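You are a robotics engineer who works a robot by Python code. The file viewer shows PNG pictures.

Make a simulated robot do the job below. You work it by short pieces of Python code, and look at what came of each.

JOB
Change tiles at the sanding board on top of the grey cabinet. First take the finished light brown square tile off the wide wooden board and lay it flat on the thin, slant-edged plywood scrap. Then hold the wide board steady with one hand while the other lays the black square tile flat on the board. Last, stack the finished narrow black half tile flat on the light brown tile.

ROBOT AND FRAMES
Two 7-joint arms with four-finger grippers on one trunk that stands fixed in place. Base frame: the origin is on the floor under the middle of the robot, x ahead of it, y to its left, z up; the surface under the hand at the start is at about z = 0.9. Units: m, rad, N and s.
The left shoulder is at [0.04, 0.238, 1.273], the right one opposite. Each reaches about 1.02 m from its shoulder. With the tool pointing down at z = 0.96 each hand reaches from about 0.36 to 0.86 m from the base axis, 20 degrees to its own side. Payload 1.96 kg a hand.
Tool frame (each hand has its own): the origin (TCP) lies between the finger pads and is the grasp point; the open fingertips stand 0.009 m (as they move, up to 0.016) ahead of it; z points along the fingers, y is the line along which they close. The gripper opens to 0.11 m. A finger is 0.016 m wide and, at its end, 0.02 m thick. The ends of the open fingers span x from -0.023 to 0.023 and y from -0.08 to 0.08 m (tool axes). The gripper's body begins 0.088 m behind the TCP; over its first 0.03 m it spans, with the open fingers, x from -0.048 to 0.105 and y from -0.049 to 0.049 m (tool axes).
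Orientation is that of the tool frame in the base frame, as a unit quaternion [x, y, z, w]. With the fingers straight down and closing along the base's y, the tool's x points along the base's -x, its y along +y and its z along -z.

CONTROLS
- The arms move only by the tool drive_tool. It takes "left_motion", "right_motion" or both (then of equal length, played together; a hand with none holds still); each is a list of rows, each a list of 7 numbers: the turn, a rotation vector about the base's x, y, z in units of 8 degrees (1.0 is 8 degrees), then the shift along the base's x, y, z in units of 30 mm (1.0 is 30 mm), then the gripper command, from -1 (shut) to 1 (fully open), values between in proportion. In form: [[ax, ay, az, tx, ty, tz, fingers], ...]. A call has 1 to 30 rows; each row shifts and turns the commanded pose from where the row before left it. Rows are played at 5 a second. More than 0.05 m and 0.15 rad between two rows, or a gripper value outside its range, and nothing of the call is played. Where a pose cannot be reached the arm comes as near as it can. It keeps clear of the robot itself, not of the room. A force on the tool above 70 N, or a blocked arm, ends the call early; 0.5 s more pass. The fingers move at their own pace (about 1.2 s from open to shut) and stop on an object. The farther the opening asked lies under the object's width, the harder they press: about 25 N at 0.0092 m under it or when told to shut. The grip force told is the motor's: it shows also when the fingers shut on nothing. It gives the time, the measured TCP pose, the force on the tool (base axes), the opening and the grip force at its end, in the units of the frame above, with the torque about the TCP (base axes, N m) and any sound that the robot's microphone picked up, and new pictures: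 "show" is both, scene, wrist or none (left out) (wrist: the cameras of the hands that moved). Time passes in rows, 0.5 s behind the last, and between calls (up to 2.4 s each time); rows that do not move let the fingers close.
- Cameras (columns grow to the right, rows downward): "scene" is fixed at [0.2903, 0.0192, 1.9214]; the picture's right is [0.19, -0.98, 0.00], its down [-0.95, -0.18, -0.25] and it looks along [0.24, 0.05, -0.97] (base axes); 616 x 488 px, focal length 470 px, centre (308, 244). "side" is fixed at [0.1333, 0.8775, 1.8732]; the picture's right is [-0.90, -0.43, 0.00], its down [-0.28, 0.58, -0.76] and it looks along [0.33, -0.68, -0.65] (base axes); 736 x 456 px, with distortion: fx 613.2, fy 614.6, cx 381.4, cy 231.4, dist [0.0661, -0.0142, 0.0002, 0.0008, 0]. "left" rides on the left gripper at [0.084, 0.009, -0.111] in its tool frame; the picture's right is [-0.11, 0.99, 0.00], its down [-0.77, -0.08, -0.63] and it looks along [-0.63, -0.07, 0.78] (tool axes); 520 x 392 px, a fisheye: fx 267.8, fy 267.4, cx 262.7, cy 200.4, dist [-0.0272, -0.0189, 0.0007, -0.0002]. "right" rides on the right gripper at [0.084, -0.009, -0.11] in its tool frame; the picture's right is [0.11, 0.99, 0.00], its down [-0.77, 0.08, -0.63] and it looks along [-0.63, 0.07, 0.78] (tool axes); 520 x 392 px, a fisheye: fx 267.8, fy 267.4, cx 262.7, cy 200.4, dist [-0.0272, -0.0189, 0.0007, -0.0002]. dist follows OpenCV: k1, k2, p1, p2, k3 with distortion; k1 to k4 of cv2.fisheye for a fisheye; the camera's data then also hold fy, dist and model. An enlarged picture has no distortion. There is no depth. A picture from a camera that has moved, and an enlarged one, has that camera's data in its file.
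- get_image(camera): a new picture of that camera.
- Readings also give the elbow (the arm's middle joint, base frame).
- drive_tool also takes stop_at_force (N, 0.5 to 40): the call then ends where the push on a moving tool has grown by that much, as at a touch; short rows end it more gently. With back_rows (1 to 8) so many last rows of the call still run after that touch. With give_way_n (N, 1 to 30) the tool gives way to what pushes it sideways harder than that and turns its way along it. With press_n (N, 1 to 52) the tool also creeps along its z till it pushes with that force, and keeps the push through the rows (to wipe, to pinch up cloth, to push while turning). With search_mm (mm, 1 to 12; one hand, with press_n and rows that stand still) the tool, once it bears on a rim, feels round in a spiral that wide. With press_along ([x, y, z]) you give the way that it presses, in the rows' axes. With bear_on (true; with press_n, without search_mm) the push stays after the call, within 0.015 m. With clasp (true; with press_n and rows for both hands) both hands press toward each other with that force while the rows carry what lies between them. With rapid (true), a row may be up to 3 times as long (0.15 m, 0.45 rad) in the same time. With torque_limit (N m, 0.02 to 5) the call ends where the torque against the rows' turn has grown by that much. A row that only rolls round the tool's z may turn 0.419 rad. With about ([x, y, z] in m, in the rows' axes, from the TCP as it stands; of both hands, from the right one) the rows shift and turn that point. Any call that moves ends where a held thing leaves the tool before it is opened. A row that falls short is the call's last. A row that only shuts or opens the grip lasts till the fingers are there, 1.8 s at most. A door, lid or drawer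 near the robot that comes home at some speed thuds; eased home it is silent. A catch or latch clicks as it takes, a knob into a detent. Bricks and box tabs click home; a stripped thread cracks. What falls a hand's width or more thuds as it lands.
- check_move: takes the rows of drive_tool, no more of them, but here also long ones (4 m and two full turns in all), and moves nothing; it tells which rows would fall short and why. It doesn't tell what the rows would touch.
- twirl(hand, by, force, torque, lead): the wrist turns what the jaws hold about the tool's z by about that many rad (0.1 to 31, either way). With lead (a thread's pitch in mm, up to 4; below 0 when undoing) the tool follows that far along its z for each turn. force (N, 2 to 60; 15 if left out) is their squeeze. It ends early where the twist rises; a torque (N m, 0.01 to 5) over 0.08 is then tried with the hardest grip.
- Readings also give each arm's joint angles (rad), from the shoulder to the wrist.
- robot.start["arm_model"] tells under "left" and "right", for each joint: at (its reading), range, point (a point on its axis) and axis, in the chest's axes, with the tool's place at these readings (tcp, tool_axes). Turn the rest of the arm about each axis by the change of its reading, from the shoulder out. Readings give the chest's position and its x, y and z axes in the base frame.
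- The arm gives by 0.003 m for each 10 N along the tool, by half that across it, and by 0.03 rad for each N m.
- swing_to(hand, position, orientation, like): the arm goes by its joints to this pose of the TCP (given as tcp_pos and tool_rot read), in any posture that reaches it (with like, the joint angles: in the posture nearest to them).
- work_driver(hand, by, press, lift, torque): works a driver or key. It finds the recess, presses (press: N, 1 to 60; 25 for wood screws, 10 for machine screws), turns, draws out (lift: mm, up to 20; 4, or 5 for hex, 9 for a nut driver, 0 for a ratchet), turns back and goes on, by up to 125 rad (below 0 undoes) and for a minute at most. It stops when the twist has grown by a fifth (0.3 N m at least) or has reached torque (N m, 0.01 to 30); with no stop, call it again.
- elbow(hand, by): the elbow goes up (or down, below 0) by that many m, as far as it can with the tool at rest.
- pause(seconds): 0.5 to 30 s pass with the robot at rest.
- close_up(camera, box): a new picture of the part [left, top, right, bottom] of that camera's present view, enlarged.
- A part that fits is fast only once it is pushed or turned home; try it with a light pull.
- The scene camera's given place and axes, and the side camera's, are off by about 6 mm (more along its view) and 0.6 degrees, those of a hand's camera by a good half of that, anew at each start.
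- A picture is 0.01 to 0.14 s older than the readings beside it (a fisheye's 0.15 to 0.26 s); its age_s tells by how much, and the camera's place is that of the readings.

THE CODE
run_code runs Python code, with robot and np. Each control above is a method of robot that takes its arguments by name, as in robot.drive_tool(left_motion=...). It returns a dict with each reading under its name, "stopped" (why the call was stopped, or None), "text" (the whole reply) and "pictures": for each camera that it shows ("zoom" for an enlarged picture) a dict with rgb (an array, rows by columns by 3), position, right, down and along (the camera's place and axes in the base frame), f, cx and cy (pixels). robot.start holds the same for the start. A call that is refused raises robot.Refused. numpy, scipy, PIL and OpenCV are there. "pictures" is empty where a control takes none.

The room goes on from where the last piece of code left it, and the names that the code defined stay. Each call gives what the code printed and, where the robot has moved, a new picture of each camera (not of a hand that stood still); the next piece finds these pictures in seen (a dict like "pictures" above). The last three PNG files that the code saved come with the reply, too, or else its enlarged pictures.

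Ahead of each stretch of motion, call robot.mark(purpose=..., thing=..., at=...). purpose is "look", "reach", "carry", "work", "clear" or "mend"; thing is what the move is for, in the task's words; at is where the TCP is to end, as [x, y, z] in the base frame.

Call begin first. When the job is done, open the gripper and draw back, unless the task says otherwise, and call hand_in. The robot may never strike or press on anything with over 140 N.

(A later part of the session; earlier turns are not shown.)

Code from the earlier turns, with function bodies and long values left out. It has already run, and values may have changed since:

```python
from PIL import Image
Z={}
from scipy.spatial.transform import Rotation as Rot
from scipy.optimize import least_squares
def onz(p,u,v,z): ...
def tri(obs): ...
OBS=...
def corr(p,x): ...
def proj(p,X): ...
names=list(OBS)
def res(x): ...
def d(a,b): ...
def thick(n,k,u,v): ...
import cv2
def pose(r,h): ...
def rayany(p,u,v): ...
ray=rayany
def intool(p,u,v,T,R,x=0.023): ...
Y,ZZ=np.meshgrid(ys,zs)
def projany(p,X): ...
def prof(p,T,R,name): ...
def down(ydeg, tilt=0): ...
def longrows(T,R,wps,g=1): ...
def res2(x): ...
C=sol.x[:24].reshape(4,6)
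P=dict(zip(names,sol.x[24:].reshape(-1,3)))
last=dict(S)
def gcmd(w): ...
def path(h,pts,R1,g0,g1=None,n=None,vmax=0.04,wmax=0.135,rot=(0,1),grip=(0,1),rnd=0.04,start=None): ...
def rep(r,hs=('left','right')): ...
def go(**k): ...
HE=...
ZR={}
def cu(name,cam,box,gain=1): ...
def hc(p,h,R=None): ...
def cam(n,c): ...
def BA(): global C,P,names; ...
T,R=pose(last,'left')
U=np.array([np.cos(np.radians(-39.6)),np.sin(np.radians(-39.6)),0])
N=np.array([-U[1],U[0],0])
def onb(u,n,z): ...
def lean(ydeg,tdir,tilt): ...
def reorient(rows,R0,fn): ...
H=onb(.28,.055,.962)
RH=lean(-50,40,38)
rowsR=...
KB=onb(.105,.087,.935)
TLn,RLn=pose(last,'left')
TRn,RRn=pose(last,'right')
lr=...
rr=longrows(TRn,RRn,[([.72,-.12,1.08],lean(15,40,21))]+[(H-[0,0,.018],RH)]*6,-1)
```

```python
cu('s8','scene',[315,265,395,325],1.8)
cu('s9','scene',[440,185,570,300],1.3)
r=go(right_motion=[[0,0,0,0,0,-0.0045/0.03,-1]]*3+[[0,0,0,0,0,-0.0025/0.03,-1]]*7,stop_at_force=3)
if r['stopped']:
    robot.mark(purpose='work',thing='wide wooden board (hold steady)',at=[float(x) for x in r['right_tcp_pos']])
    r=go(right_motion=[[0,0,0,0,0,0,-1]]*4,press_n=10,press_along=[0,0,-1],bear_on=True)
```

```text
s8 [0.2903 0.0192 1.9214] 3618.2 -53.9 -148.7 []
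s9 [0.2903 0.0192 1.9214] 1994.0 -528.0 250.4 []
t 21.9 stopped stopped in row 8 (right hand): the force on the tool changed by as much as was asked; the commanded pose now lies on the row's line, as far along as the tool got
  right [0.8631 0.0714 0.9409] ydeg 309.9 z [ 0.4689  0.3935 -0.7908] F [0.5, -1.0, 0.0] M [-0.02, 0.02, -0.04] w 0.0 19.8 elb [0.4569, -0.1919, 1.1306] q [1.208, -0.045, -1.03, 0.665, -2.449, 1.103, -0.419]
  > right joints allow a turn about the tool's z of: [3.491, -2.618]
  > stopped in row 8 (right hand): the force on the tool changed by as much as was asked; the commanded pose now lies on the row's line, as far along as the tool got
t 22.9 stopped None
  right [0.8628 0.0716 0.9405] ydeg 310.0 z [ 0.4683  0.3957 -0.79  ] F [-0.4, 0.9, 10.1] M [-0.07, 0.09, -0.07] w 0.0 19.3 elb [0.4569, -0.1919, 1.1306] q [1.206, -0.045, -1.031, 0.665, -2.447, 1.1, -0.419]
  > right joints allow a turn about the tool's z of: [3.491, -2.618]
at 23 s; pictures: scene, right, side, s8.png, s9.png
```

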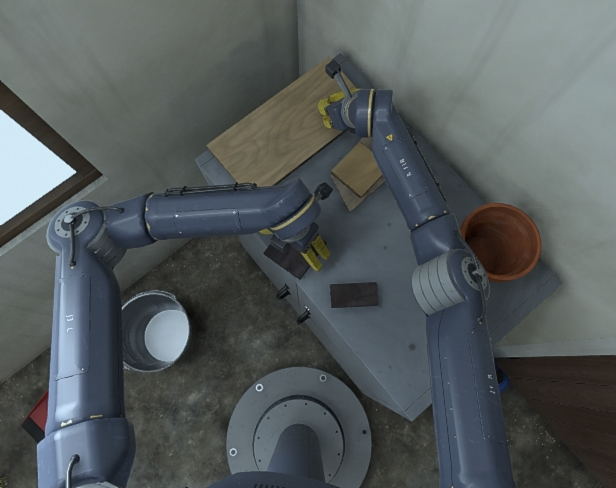

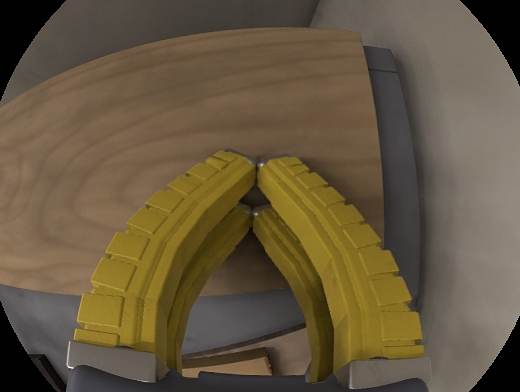

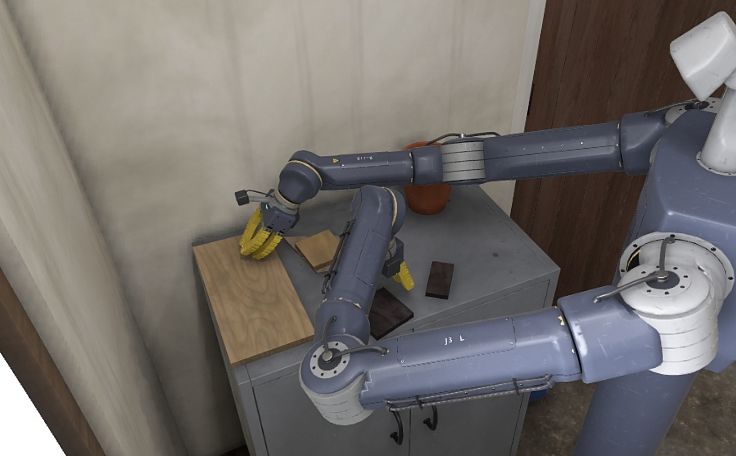

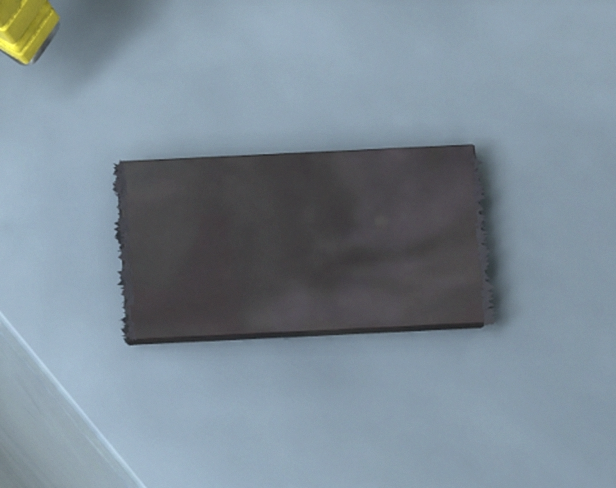

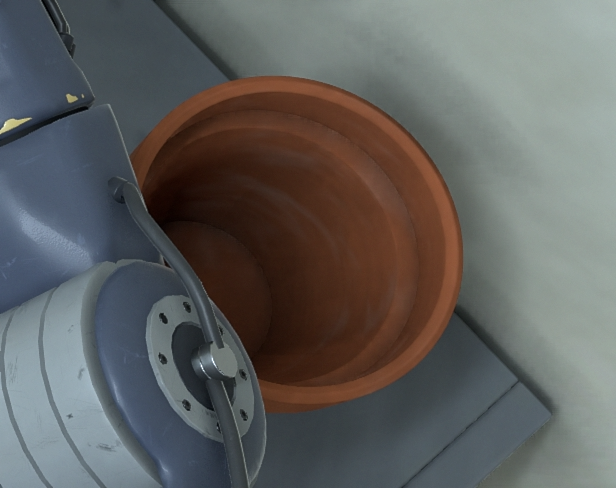

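```python
rep(last,['left'])
T,R=pose(last,'left');R=down(245.7)
tgt=T+R.apply([-0.0005,0.001,0.037])
robot.mark(purpose='reach',thing='black square tile',at=[float(x) for x in tgt])
r=go(left_motion=path('left',[tgt],R,1,n=6,start=(T,R)),stop_at_force=4)
if not r['stopped']:
    gL=gcmd(0.085)
    r=go(left_motion=[[0,0,0,0,0,0,gL]])
rep(r,['right'])
cu('l8','left',[120,30,410,300],2)
```

```text
t 22.9 stopped None
  left [0.5245 0.0973 0.9528] ydeg 245.9 z [ 0.0054 -0.0032 -1.    ] F [-0.1, -0.5, -0.9] M [0.01, -0.03, 0.02] w 0.1101 0.0 elb [0.4185, 0.4265, 1.1438] q [1.232, 0.508, -1.365, 1.918, -2.56, 2.101, 0.22]
  > right joints allow a turn about the tool's z of: [3.491, -2.618]
t 24.9 stopped None
  left [0.5234 0.0968 0.9184] ydeg 245.9 z [ 0.0039 -0.0008 -1.    ] F [1.2, -0.4, 1.1] M [-0.01, 0.01, 0.0] w 0.1101 0.0 elb [0.417, 0.4242, 1.1349] q [1.204, 0.508, -1.422, 1.892, -2.552, 2.004, 0.265]
  > left joints allow a turn about the tool's z of: [3.665, -2.967]
t 25.9 stopped None
  left [0.524 0.096 0.918] ydeg 245.9 z [ 0.0054 -0.0032 -1.    ] F [-0.6, -1.2, 0.2] M [0.01, 0.0, -0.02] w 0.0941 20.4 elb [0.417, 0.4242, 1.1349] q [1.204, 0.508, -1.422, 1.894, -2.552, 2.004, 0.265]
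  > left joints allow a turn about the tool's z of: [3.665, -2.967]
t 25.9 stopped None
  right [0.8628 0.0716 0.9405] ydeg 310.0 z [ 0.4683  0.3957 -0.79  ] F [-0.7, 0.3, 10.4] M [-0.04, 0.1, -0.03] w 0.0 19.3 elb [0.4569, -0.1919, 1.1306] q [1.206, -0.045, -1.031, 0.665, -2.447, 1.1, -0.419]
  > left joints allow a turn about the tool's z of: [3.665, -2.967]
l8 [0.5967 0.0546 1.03  ] 343.9 254.1 336.6 []
at 26 s; pictures: scene, left, side, l8.png
```

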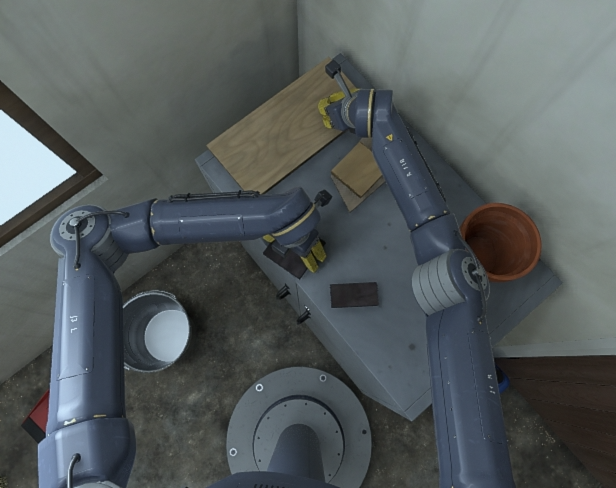

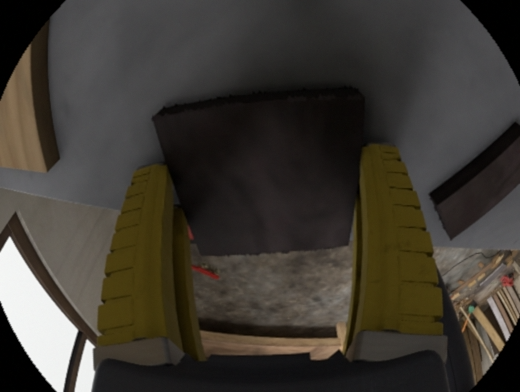

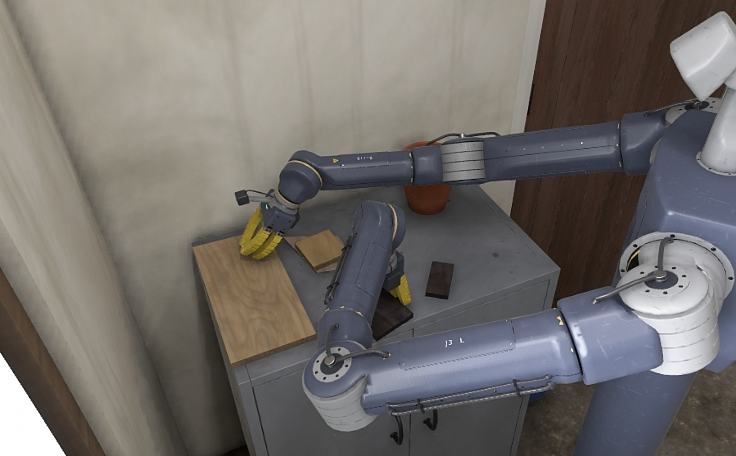

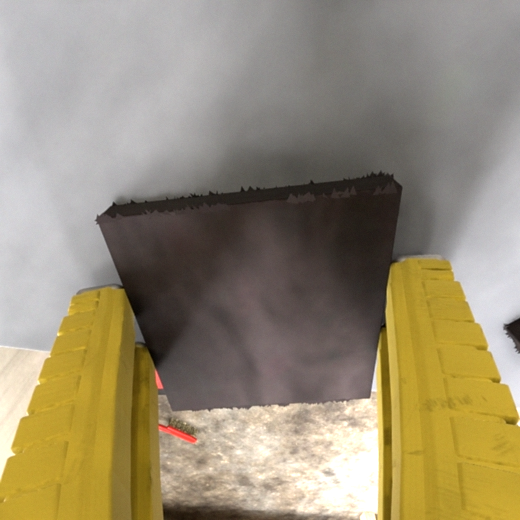

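```python
def fitrect(n,uv,L,W):
    T,R=ZR[n];p=cam(n,C);loc=np.array([[L,-W,0],[L,W,0],[-L,W,0],[-L,-W,0]])/2
    f=lambda x:np.concatenate([proj(p,T+R.apply(x[:3]+Rot.from_rotvec(x[3:]).apply(q)))-w for q,w in zip(loc,uv)])
    s=least_squares(f,np.zeros(6));return s.x[:3],np.degrees(s.x[3:]),s.cost
a=fitrect('l6',[(112,220),(386,191),(361,396),(181,408)],.0975,.090)
b=fitrect('l8',[(97,219),(403,188),(370,398),(172,411)],.099,.099);print(a,b)
if b[0][2]<a[0][2]+0.003:
    rows=path('left',[[.524,.096,.98],[KB[0],KB[1],.985],[KB[0],KB[1],.949]],down(230.5),gL,vmax=0.03,rot=(0.15,0.85),rnd=0.05)
    print(robot.check_move(left_motion=rows)['text'])
    robot.mark(purpose='carry',thing='black square tile',at=[float(KB[0]),float(KB[1]),.9355])
    r=go(left_motion=rows);rep(r,['right'])
    cu('l9','left',[120,30,410,300],2)
    cu('d10','side',[185,220,345,370],1.3)
```

```text
(array([ 0.0018, -0.0025,  0.003 ]), array([-0.5034, -0.0431,  0.1668]), np.float64(0.5652863134857152)) (array([ 0.001 , -0.0013,  0.    ]), array([-0.2211,  0.0779,  0.3885]), np.float64(0.43130523265786547))
every row is in reach
t 27.9 stopped stopped in row 8 (left hand): the held thing left the tool; the commanded pose is now the measured one
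  left [0.6625 0.1656 0.9813] ydeg 235.3 z [-0.0057  0.0018 -1.    ] F [0.7, -0.9, -0.6] M [-0.01, 0.03, 0.0] w 0.0855 1.1 elb [0.4375, 0.4254, 1.2136] q [1.407, 0.51, -1.464, 1.468, -2.339, 1.934, -0.283]
  > left joints allow a turn about the tool's z of: [2.793, -3.491]
  > stopped in row 8 (left hand): the held thing left the tool; the commanded pose is now the measured one
t 27.9 stopped stopped in row 8 (left hand): the held thing left the tool; the commanded pose is now the measured one
  right [0.8628 0.0716 0.9405] ydeg 310.0 z [ 0.4683  0.3957 -0.79  ] F [-0.3, 1.0, 9.5] M [-0.03, 0.09, -0.04] w 0.0 19.8 elb [0.4569, -0.1919, 1.1306] q [1.206, -0.045, -1.031, 0.665, -2.447, 1.1, -0.419]
  > left joints allow a turn about the tool's z of: [2.793, -3.491]
  > stopped in row 8 (left hand): the held thing left the tool; the commanded pose is now the measured one
l9 [0.7277 0.1116 1.0923] 343.9 254.1 336.6 []
d10 [0.1333 0.8775 1.8732] 1868.1 720.6 34.5 []
at 28 s; pictures: scene, left, side, l9.png, d10.png
```

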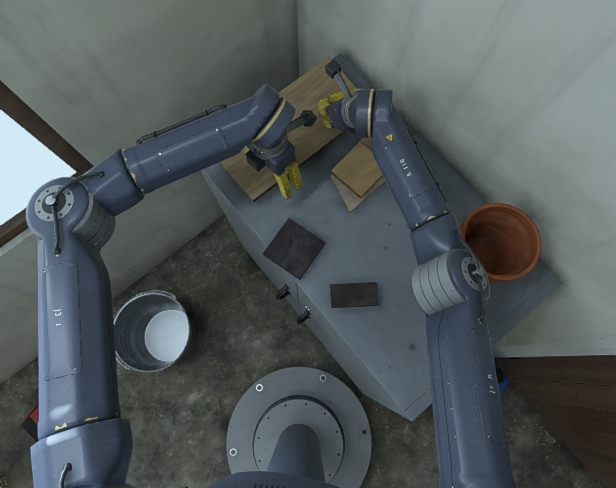

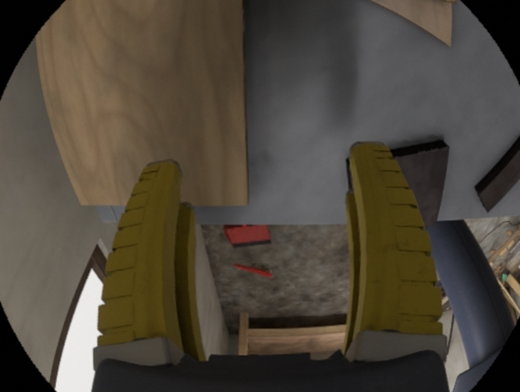

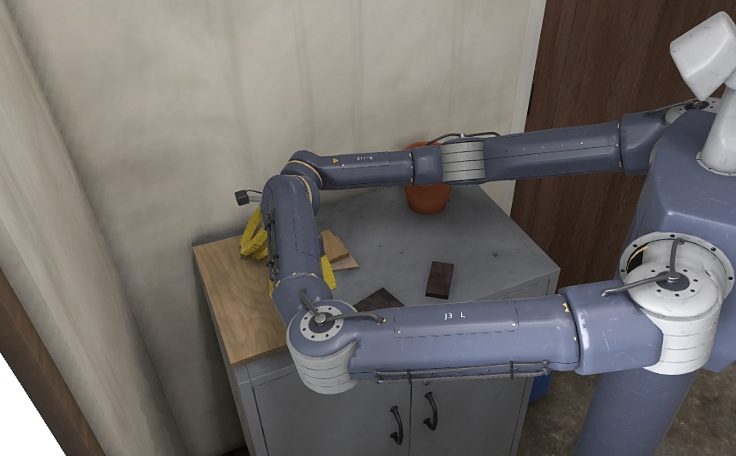

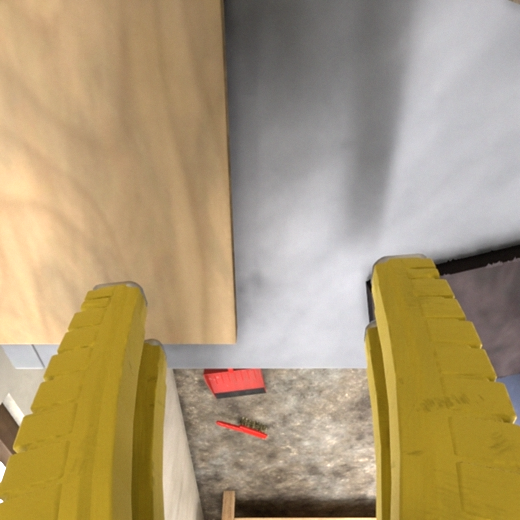

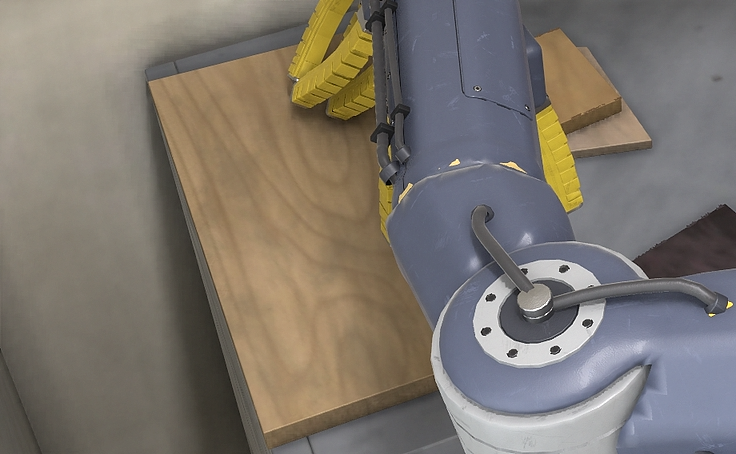

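```python
print(r['text'])
cu('s10','scene',[250,205,400,325],1.6)
def prof2(n,name,x=0.023):
    T,R=ZR[n];p=cam(n,C)
    pts=R.apply(np.c_[np.full(Y.size,x),Y.ravel(),ZZ.ravel()])+T
    uv=projany(p,pts).reshape(Y.shape+(2,)).astype(np.float32)
    im=np.clip(cv2.remap(p['rgb'],uv[...,0],uv[...,1],cv2.INTER_CUBIC)*2.,0,255).astype(np.uint8)
    for y in(-0.0495,0,0.0495): im[:,int((y+0.1)/0.00025)]=[255,0,0]
    for z in(0,0.0125): im[int((z+0.1)/0.00025)]=[255,0,0]
    Image.fromarray(im).save(name+'.png')
prof2('l8','p8');prof2('l6','p6')
```

```text
clock: 27.9
left_tcp_pos: [0.6625, 0.1656, 0.9813]
left_tool_rot: [0.954, -0.298, -0.003, 0.0]
left_contact_force: [0.7, -0.9, -0.6]
left_torque: [-0.01, 0.03, 0.0]
left_gripper_width: 0.0855
left_grasp_force: 1.1
left_joint angles: [1.407, 0.51, -1.464, 1.468, -2.339, 1.934, -0.283]
left_elbow: [0.4375, 0.4254, 1.2136]
right_tcp_pos: [0.8628, 0.0716, 0.9405]
right_tool_rot: [0.889, 0.323, 0.304, -0.112]
right_contact_force: [-0.3, 1.0, 9.5]
right_still pressing with: 10
right_torque: [-0.03, 0.09, -0.04]
right_gripper_width: 0.0
right_grasp_force: 19.8
right_joint angles: [1.206, -0.045, -1.031, 0.665, -2.447, 1.1, -0.419]
right_elbow: [0.4569, -0.1919, 1.1306]
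left joints allow a turn about the tool's z of: [2.793, -3.491]
chest position: [-0.0017, -0.0001, 1.2719]
chest axes: [[1.0, 0.0, 0.0004], [0.0, 1.0, 0.0], [-0.0004, 0.0, 1.0]]
stopped in row 8 (left hand): the held thing left the tool; the commanded pose is now the measured one
s10 [0.2903 0.0192 1.9214] 1910.9 238.9 158.6 []
at 28 s; pictures: s10.png, p8.png, p6.png
```

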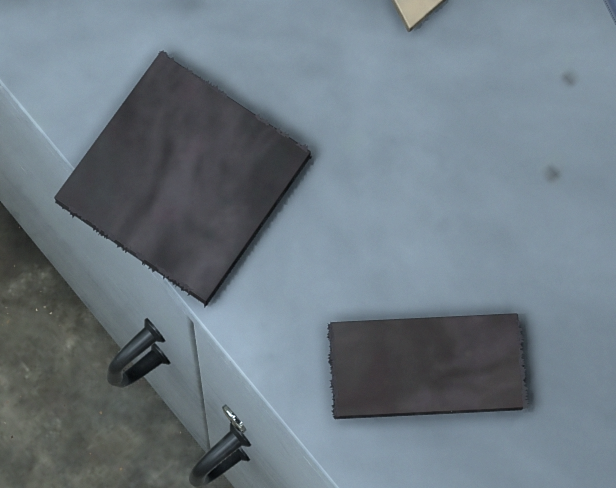

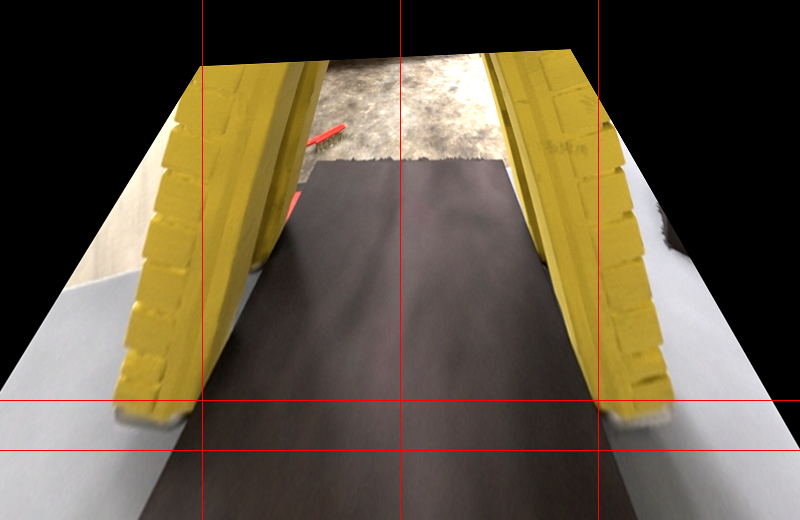

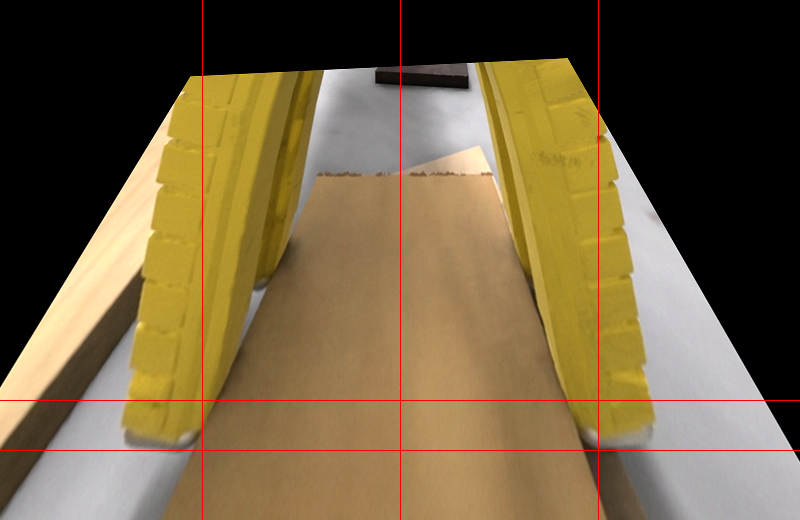

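```python
def campose_tool(ns):
    ps=[];Rs=[]
    for n in ns:
        T,R=ZR[n];p=Z[n];ps.append(R.inv().apply(p['position']-T));Rs.append(R.inv()*Rot.from_matrix(np.c_[p['right'],p['down'],p['along']]))
        print(n,ps[-1],np.degrees((Rs[-1]*Rs[0].inv()).as_rotvec()))
    return np.mean(ps,0),Rot.concatenate(Rs).mean()
pl,Rl=campose_tool(['l1','l3','l5','l6','l7','l8','l9'])
CT={'left':(np.array([.084,.009,-.1107]),Rl),'right':(np.array([.084,-.009,-.1103]),campose_tool(['r1'])[1])}
def toolcam(p,h):
    q=dict(p);q['position']=CT[h][0];M=CT[h][1].as_matrix();q['right'],q['down'],q['along']=M.T
    return corr(q,HE[h])
def prof3(n,h,x=0.023,g=1.8):
    p=toolcam(Z[n],h)
    uv=projany(p,np.c_[np.full(Y.size,x),Y.ravel(),ZZ.ravel()]).reshape(Y.shape+(2,)).astype(np.float32)
    im=np.clip(cv2.remap(p['rgb'],uv[...,0],uv[...,1],cv2.INTER_CUBIC)*g,0,255).astype(np.uint8)
    for y in(-0.0495,0,0.0495): im[:,int((y+0.1)/0.00025)]=[255,0,0]
    for z in(0,0.0125): im[int((z+0.1)/0.00025)]=[255,0,0]
    return im[200:]
def fitrect(n,h,uv,L,W):
    p=toolcam(Z[n],h);loc=np.array([[L,-W,0],[L,W,0],[-L,W,0],[-L,-W,0]])/2
    f=lambda x:np.concatenate([proj(p,x[:3]+Rot.from_rotvec(x[3:]).apply(q))-w for q,w in zip(loc,uv)])
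    s=least_squares(f,np.zeros(6));return s.x[:3],np.degrees(s.x[3:]),s.cost
print(fitrect('l6','left',[(112,220),(386,191),(361,396),(181,408)],.0975,.0905))
for L in(.097,.098,.099):print(fitrect('l8','left',[(99,219),(403,188),(370,398),(172,411)],L,.099))
cu('r5','right',[170,120,350,270],1.6)
cu('l10','left',[125,145,215,235],1.6)
cu('l11','left',[325,130,415,220],1.6)
Image.fromarray(np.vstack([prof3('l6','left'),prof3('l8','left'),prof3('r5','right')])).save('pp.png')
```

```text
l1 [ 0.0831  0.0102 -0.1104] [0. 0. 0.]
l3 [ 0.0838  0.0083 -0.1103] [0.1452 0.141  0.1433]
l5 [ 0.0834  0.0085 -0.1095] [-0.0917  0.2104  0.0415]
l6 [ 0.0851  0.0069 -0.1095] [-0.0817  0.0303  0.137 ]
l7 [ 0.0848  0.0085 -0.1117] [0.0309 0.0152 0.0354]
l8 [ 0.084   0.0081 -0.1115] [0.0189 0.1113 0.0543]
l9 [ 0.0837  0.0075 -0.1115] [0.0465 0.0057 0.0682]
r1 [ 0.0844 -0.0097 -0.1111] [0. 0. 0.]
(array([ 0.0005, -0.0005,  0.0023]), array([-0.4359, -0.2422,  0.086 ]), np.float64(0.254044358057918))
(array([ 0.0016, -0.0002,  0.0006]), array([-0.0539, -1.1701,  0.5012]), np.float64(0.7388855297785765))
(array([ 0.0011, -0.0002,  0.0009]), array([-0.0302, -0.731 ,  0.5155]), np.float64(0.050645222068153764))
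(array([ 0.0007, -0.0002,  0.0012]), array([-0.0086, -0.2989,  0.5291]), np.float64(0.3402426285640752))
r5 [0.8563 0.0777 1.0803] 715.2 268.2 276.4 []
l10 [0.7277 0.1116 1.0923] 1295.7 753.4 318.0 []
l11 [0.7277 0.1116 1.0923] 1205.2 -286.9 396.1 []
at 28 s; pictures: l10.png, l11.png, pp.png
```

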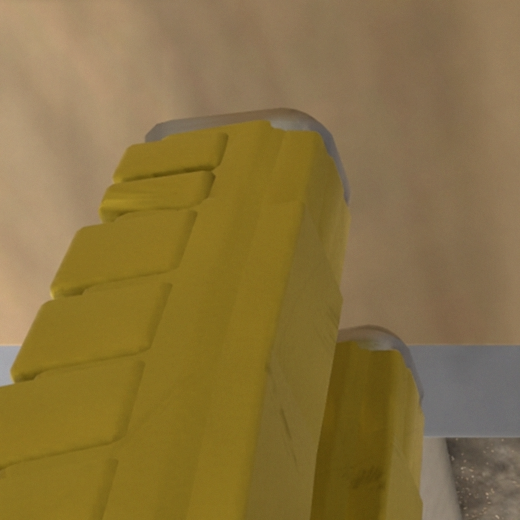

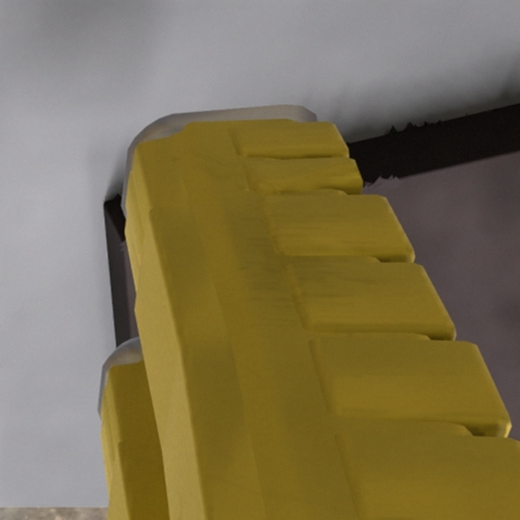

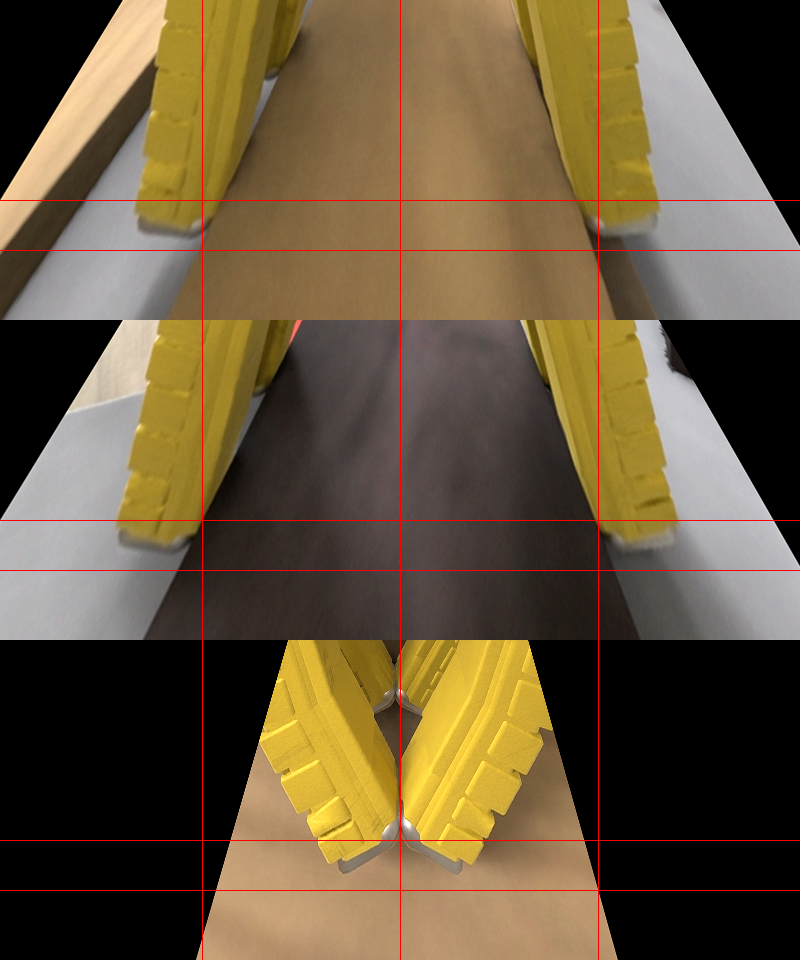

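```python
def stereo(n,h,a,b):
    p=toolcam(Z[n],h);o,d1=ray(p,*a);_,d2=ray(p,*b)
    t=np.linalg.lstsq(np.c_[d1,-d2],[0.03,0,0],rcond=None)[0];return o+d1*t[0],o+d2*t[1]
print('tip',stereo('l10','left',(280,108),(370,326)))
print('yellow end',stereo('l10','left',(268,121),(358,341)),stereo('l10','left',(317,132),(399,351)))
print('l11',stereo('l11','left',(139,143),(109,369)))
print('open',stereo('l7','left',(20,335),(65,418)),stereo('l7','left',(36,341),(76,424)))
print('l8',stereo('l8','left',(110,286),(138,343)))
print('closed',stereo('r5','right',(262,178),(248,290)))
# side view of the held light tile
p=cam('d8',C);p6=corr(Z['d6'],C[1]);T,R=ZR['l5']
def onplane(p,u,v,ax,val):
    o,d=ray(p,u,v);o=R.inv().apply(o-T);d=R.inv().apply(d);return o+d*(val-o[ax])/d[ax]
print('tile corner',onplane(p6,305,317,1,-0.0455),onplane(p6,309,339,1,-0.0455),'tip',onplane(p6,243,300,1,-0.064),onplane(p6,214,262,1,-0.064))
p=cam('s10',C);Kc=np.array([onz(p,u,v,0.9151) for u,v in[(163,50),(312,152),(206,301),(55,198)]]);print(Kc,Kc.mean(0))
K0=np.array([onz(p,u,v,0.9151) for u,v in[(167,50),(314,154),(207,302),(58,196)]]);print(K0.mean(0))
for Q in(Kc,K0):
    e=np.roll(Q,-1,0)-Q;print(np.linalg.norm(e,axis=1),np.degrees(np.arctan2(e[:,1],e[:,0]))%90)
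Image.fromarray(np.clip(Z['r5']['rgb']*1.5,0,255).astype(np.uint8)).save('r5.png')
```

```text
tip (array([ 0.0237, -0.0503,  0.0077]), array([-0.0063, -0.0497,  0.008 ]))
yellow end (array([ 0.0237, -0.0509,  0.0052]), array([-0.0063, -0.0506,  0.0054])) (array([ 0.0221, -0.046 ,  0.0047]), array([-0.0079, -0.0459,  0.0048]))
l11 (array([0.023 , 0.0445, 0.0027]), array([-0.007 ,  0.0442,  0.0028]))
open (array([ 0.0236, -0.0664,  0.0024]), array([-0.0064, -0.0654,  0.003 ])) (array([ 0.0213, -0.0629,  0.0024]), array([-0.0087, -0.0626,  0.0025]))
l8 (array([ 0.0237, -0.057 ,  0.0051]), array([-0.0063, -0.0558,  0.0058]))
closed (array([0.0087, 0.0023, 0.0203]), array([-0.0213,  0.002 ,  0.0203]))
tile corner [-0.0436 -0.0455  0.0111] [-0.0453 -0.0455  0.0233] tip [-0.0188 -0.064   0.0109] [ 0.0108 -0.064   0.0104]
[[0.5903 0.1223 0.9151]
 [0.5486 0.0313 0.9151]
 [0.4573 0.0722 0.9151]
 [0.4974 0.1631 0.9151]] [0.5234 0.0972 0.9151]
[0.5235 0.0959 0.9151]
[0.1001 0.1    0.0993 0.1015] [65.3505 65.8502 66.2323 66.2709]
[0.0998 0.0998 0.0994 0.101 ] [64.4507 65.4043 65.1034 65.6296]
at 28 s; pictures: r5.png
```

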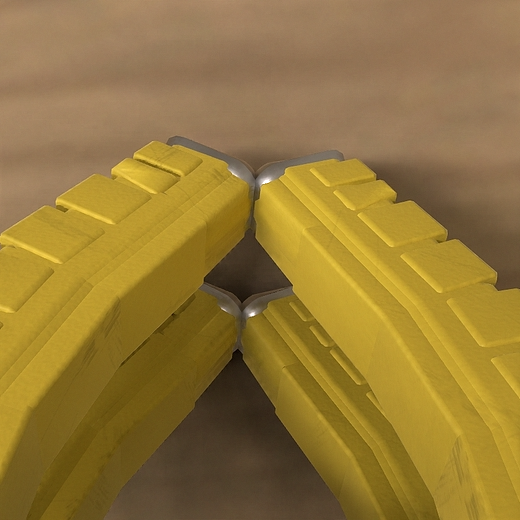

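```python
K2=np.array([.5236,.0964,0])
robot.mark(purpose='mend',thing='black square tile',at=[.5236,.0964,.909])
r=go(left_motion=path('left',[K2+[.012,.006,.975],K2+[0,0,.937]],down(245.9),gL,1,vmax=0.036,rot=(0,0.8),grip=(0,0.3),rnd=0.03))
cu('l12','left',[120,30,410,300],2)
```

```text
t 29.6 stopped None
  left [0.5235 0.097  0.9384] ydeg 245.8 z [ 0.0028  0.0035 -1.    ] F [0.5, 0.5, 0.3] M [0.0, -0.02, 0.01] w 0.1103 0.1 elb [0.4206, 0.4259, 1.1527] q [1.253, 0.511, -1.44, 1.906, -2.508, 2.007, 0.279]
  > left joints allow a turn about the tool's z of: [3.665, -2.967]
l12 [0.5978 0.0548 1.0478] 343.9 254.1 336.6 []
at 30 s; pictures: scene, left, side, l12.png
```

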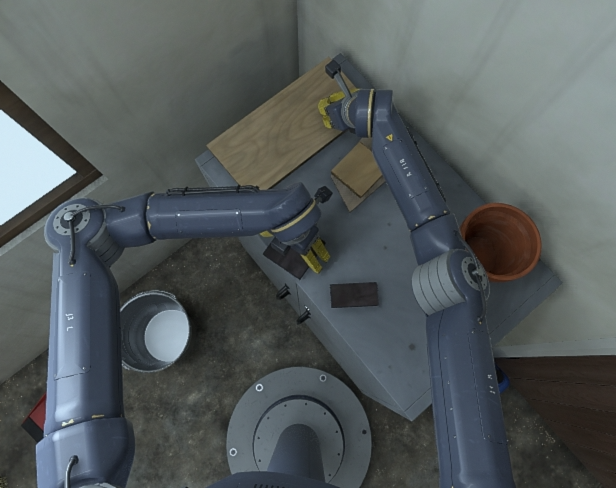

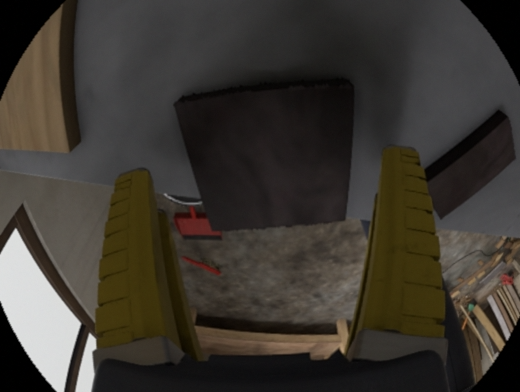

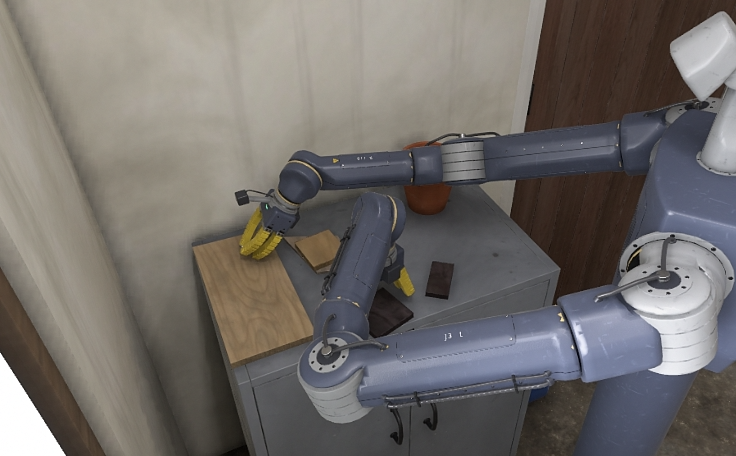

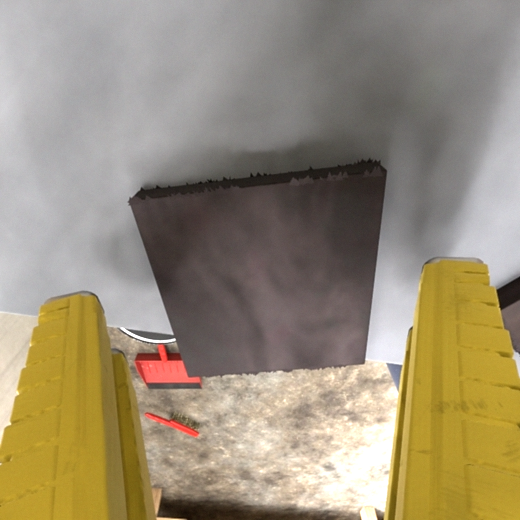

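```python
f=fitrect('l12','left',[(131,202),(387,172),(366,363),(188,376)],.098,.099);print(f)
R=down(245.9);sh=R.apply([f[0][0],f[0][1],0]);print(sh)
rows=[[0,0,0,float(sh[0]/0.06),float(sh[1]/0.06),-0.005/0.03,1]]*2+[[0,0,0,0,0,-0.005/0.03,1]]*2+[[0,0,0,0,0,-0.0025/0.03,1]]*7
r=go(left_motion=rows,stop_at_force=3)
cu('l13','left',[120,30,410,300],2)
cu('d11','side',[365,260,445,340],1.6)
```

```text
(array([-0.0009,  0.0031,  0.0266]), array([-0.8925, -0.0609, -0.3967]), np.float64(0.8972467958605875))
[-0.0021 -0.0024  0.    ]
t 31.9 stopped stopped in row 9 (left hand): the force on the tool changed by as much as was asked; the commanded pose now lies on the row's line, as far along as the tool got
  left [0.5224 0.0944 0.9086] ydeg 245.8 z [ 0.0004  0.002  -1.    ] F [0.5, -0.2, 0.3] M [-0.05, 0.0, -0.02] w 0.1103 0.0 elb [0.4178, 0.4211, 1.133] q [1.211, 0.504, -1.456, 1.888, -2.532, 1.967, 0.291]
  > left joints allow a turn about the tool's z of: [3.665, -2.967]
  > stopped in row 9 (left hand): the force on the tool changed by as much as was asked; the commanded pose now lies on the row's line, as far along as the tool got
l13 [0.5951 0.0522 1.0194] 343.9 254.1 336.6 []
d11 [0.1333 0.8775 1.8732] 3500.2 233.5 -162.9 []
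at 32 s; pictures: scene, left, side, l13.png, d11.png
```

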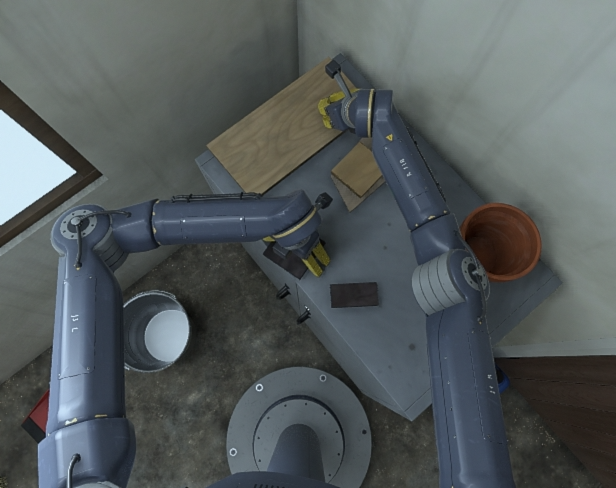

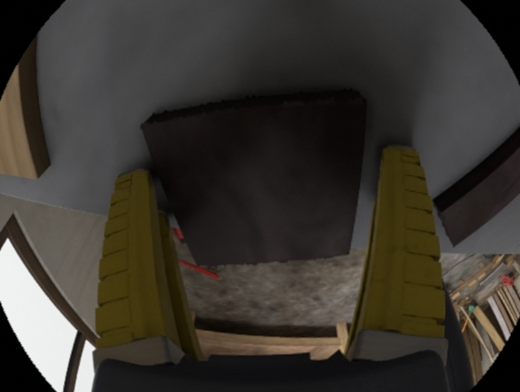

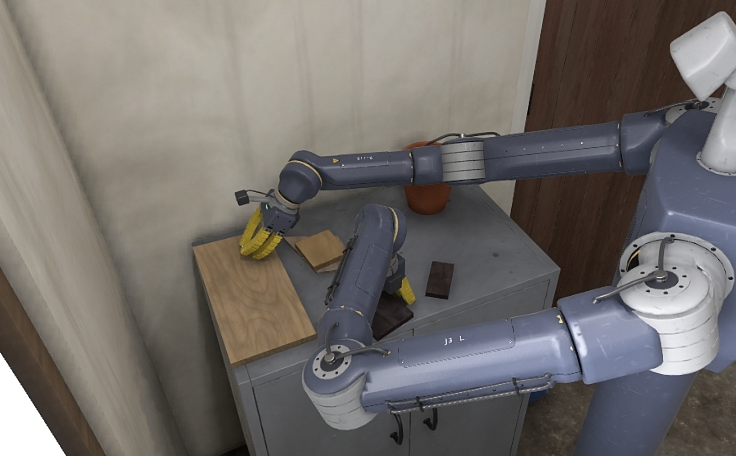

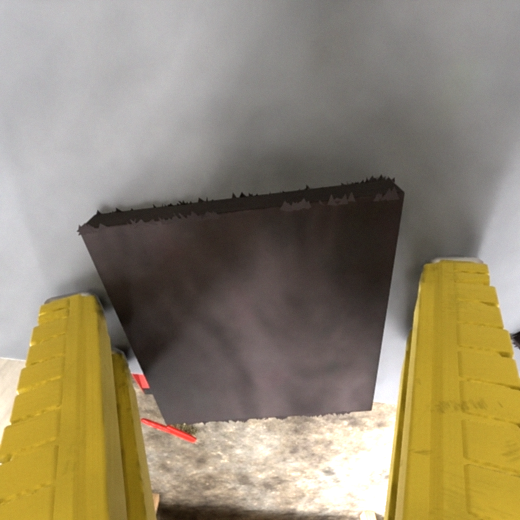

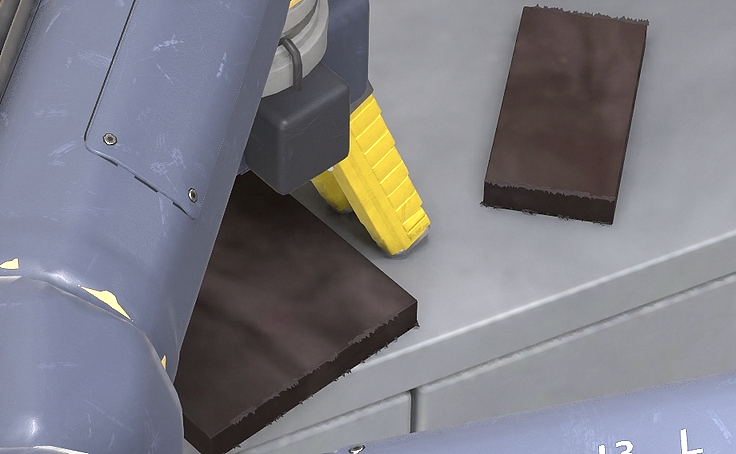

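```python
f=fitrect('l13','left',[(80,232),(404,194),(371,409),(166,425)],.098,.099);print(f)
sh=R.apply([0,np.clip(f[0][1],-.003,.003),0]);print(sh)
gL=gcmd(0.08)
r=go(left_motion=[[0,0,0,float(sh[0]/0.03),float(sh[1]/0.03),0.0025/0.03,gL],[0,0,0,0,0,0,gL]])
cu('l14','left',[120,30,410,300],2)
cu('d12','side',[365,260,445,340],1.6)
```

```text
(array([ 0.0015, -0.0023, -0.0077]), array([ 0.4516,  0.0447, -0.2314]), np.float64(0.04313240048417074))
[0.0009 0.0021 0.    ]
t 32.7 stopped None
  left [0.5233 0.0955 0.9125] ydeg 245.9 z [ 0. -0. -1.] F [-1.6, 0.9, 2.4] M [-0.11, 0.03, -0.02] w 0.0978 24.5 elb [0.4189, 0.4247, 1.1357] q [1.216, 0.508, -1.454, 1.888, -2.527, 1.969, 0.288]
  > left joints allow a turn about the tool's z of: [3.665, -2.967]
l14 [0.5965 0.0543 1.0246] 343.9 254.1 336.6 []
d12 [0.1333 0.8775 1.8732] 3500.2 233.5 -162.9 []
at 33 s; pictures: scene, left, side, l14.png, d12.png
```

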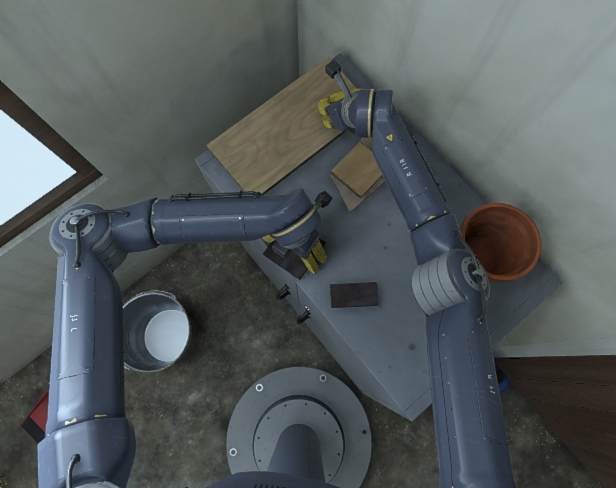

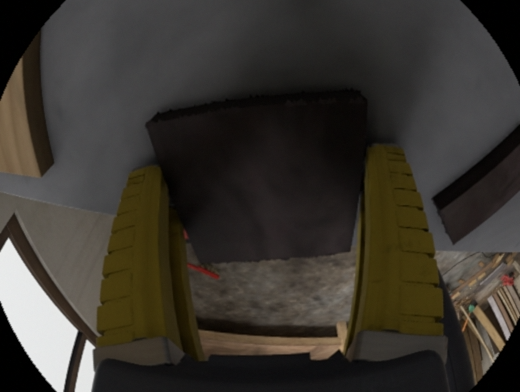

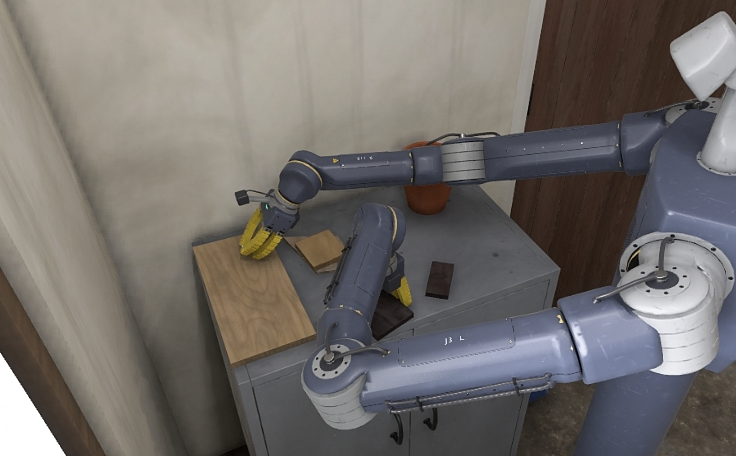

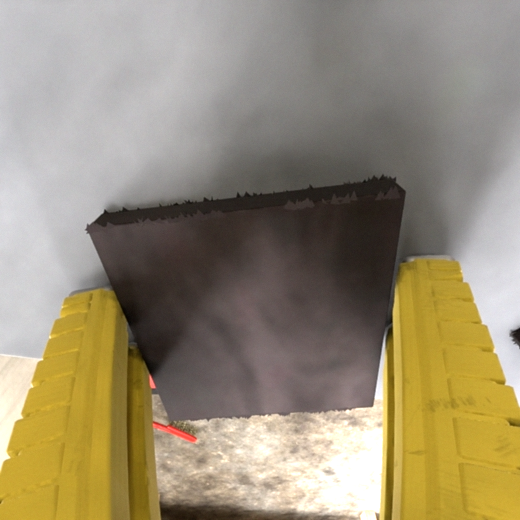

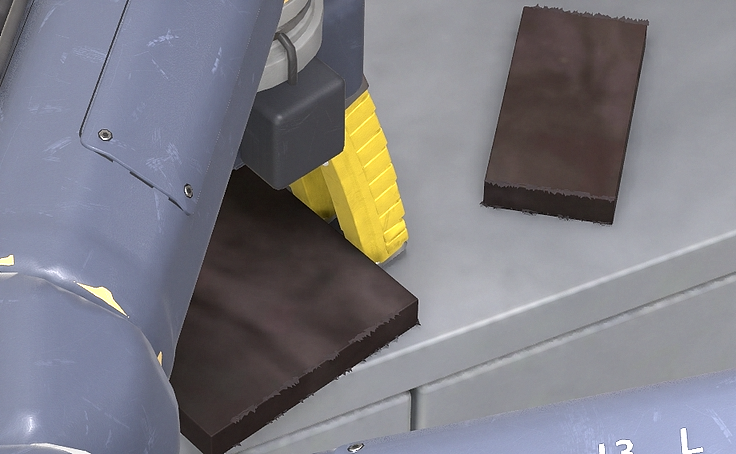

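```python
print(fitrect('l14','left',[(88,230),(406,192),(374,406),(170,421)],.098,.099))
robot.mark(purpose='carry',thing='black square tile',at=[float(KB[0]),float(KB[1]),.93])
r=go(left_motion=[[0,0,0,0,0,dz/0.03,gL] for dz in(.003,.005,.007,.007)])
cu('l15','left',[120,30,410,300],2)
cu('d13','side',[365,260,445,340],1.6)
```

```text
(array([ 0.0012, -0.0009, -0.0054]), array([-0.0625, -0.0785, -0.4749]), np.float64(0.11604798194870106))
t 33.9 stopped None
  left [0.5223 0.0971 0.9345] ydeg 245.7 z [ 0.0004  0.002  -1.    ] F [0.0, -0.7, -1.3] M [-0.02, -0.04, 0.0] w 0.0983 25.2 elb [0.422, 0.4278, 1.1498] q [1.251, 0.511, -1.447, 1.908, -2.505, 1.997, 0.288]
  > left joints allow a turn about the tool's z of: [3.665, -2.967]
l15 [0.5951 0.0549 1.0431] 343.9 254.1 336.6 []
d13 [0.1333 0.8775 1.8732] 3500.2 233.5 -162.9 []
at 34 s; pictures: scene, left, side, l15.png, d13.png
```

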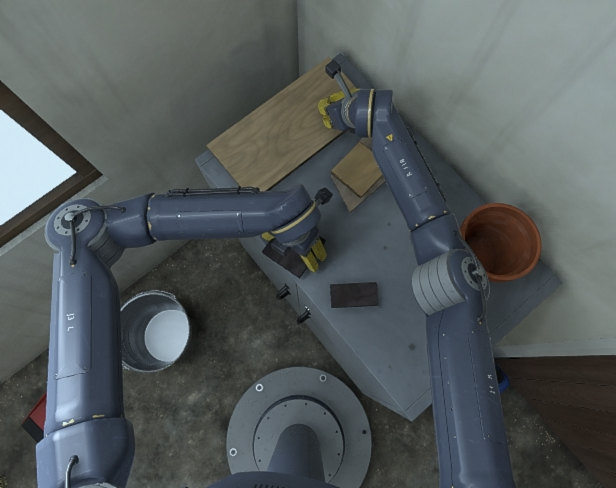

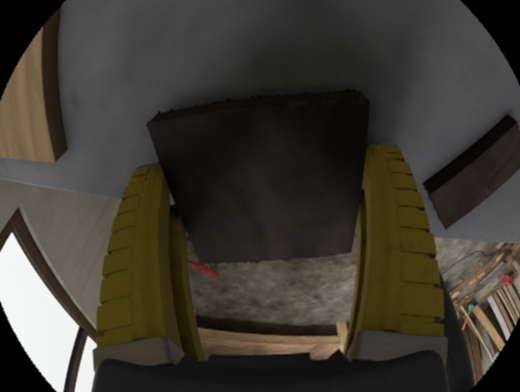

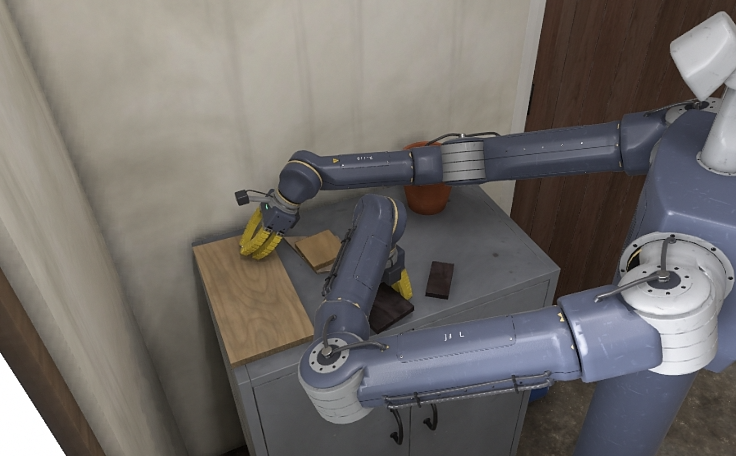

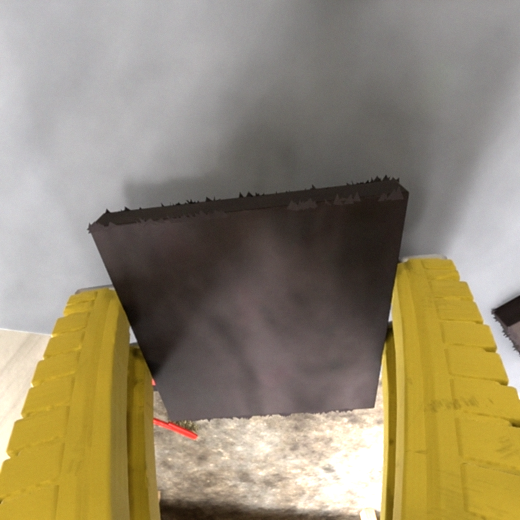

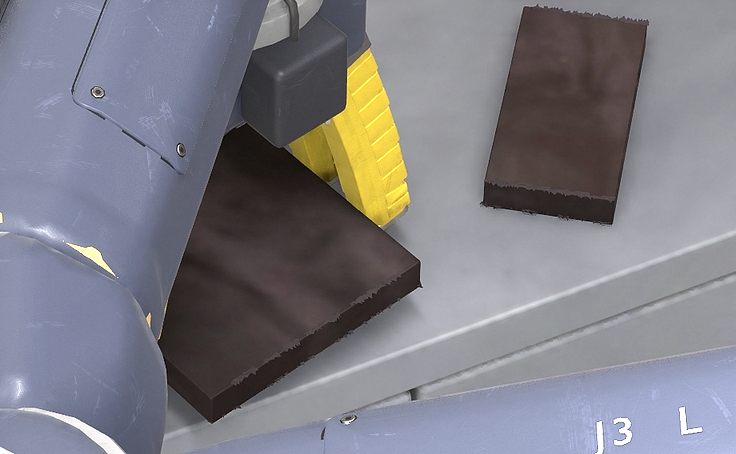

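```python
rows=path('left',[[.535,.103,.962],[KB[0]-.003,KB[1]-.002,.964],[KB[0],KB[1],.941]],down(230.7),gL,vmax=0.028,rot=(0.05,0.9),rnd=0.03)
r=go(left_motion=rows)
if not r['stopped'] and r['left_grasp_force']>15:
    r=go(left_motion=[[0,0,0,0,0,-0.004/0.03,gL]]*2+[[0,0,0,0,0,-0.002/0.03,gL]]*6,stop_at_force=3)
rep(r,['right']);print(r.get('right_still pressing with'))
cu('l16','left',[120,30,410,300],2)
cu('d14','side',[185,220,345,370],1.3)
```

```text
t 36.9 stopped None
  left [0.7492 0.2077 0.9411] ydeg 231.2 z [-0.0007 -0.0019 -1.    ] F [0.0, 0.2, -1.9] M [-0.02, -0.03, 0.01] w 0.0983 24.2 elb [0.4522, 0.3802, 1.2001] q [1.395, 0.405, -1.503, 1.031, -2.267, 1.792, -0.609]
  > left joints allow a turn about the tool's z of: [2.443, -3.84]
t 38.4 stopped stopped in row 5 (left hand): the force on the tool changed by as much as was asked; the commanded pose now lies on the row's line, as far along as the tool got
  left [0.7479 0.2078 0.9303] ydeg 231.2 z [ 0. -0. -1.] F [-0.6, -0.7, -1.4] M [0.02, -0.02, -0.01] w 0.0983 23.7 elb [0.4516, 0.3796, 1.1962] q [1.381, 0.403, -1.503, 1.026, -2.269, 1.778, -0.604]
  > left joints allow a turn about the tool's z of: [2.443, -3.84]
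  > stopped in row 5 (left hand): the force on the tool changed by as much as was asked; the commanded pose now lies on the row's line, as far along as the tool got
t 38.4 stopped stopped in row 5 (left hand): the force on the tool changed by as much as was asked; the commanded pose now lies on the row's line, as far along as the tool got
  right [0.8628 0.0716 0.9405] ydeg 310.1 z [ 0.4678  0.396  -0.7901] F [-0.9, 0.7, 9.8] M [-0.07, 0.08, -0.06] w 0.0 19.7 elb [0.4569, -0.1919, 1.1306] q [1.206, -0.045, -1.031, 0.665, -2.447, 1.1, -0.419]
  > left joints allow a turn about the tool's z of: [2.443, -3.84]
  > stopped in row 5 (left hand): the force on the tool changed by as much as was asked; the commanded pose now lies on the row's line, as far along as the tool got
10
l16 [0.8092 0.1495 1.0409] 343.9 254.1 336.6 []
d14 [0.1333 0.8775 1.8732] 1868.1 720.6 34.5 []
at 38 s; pictures: scene, left, side, l16.png, d14.png
```

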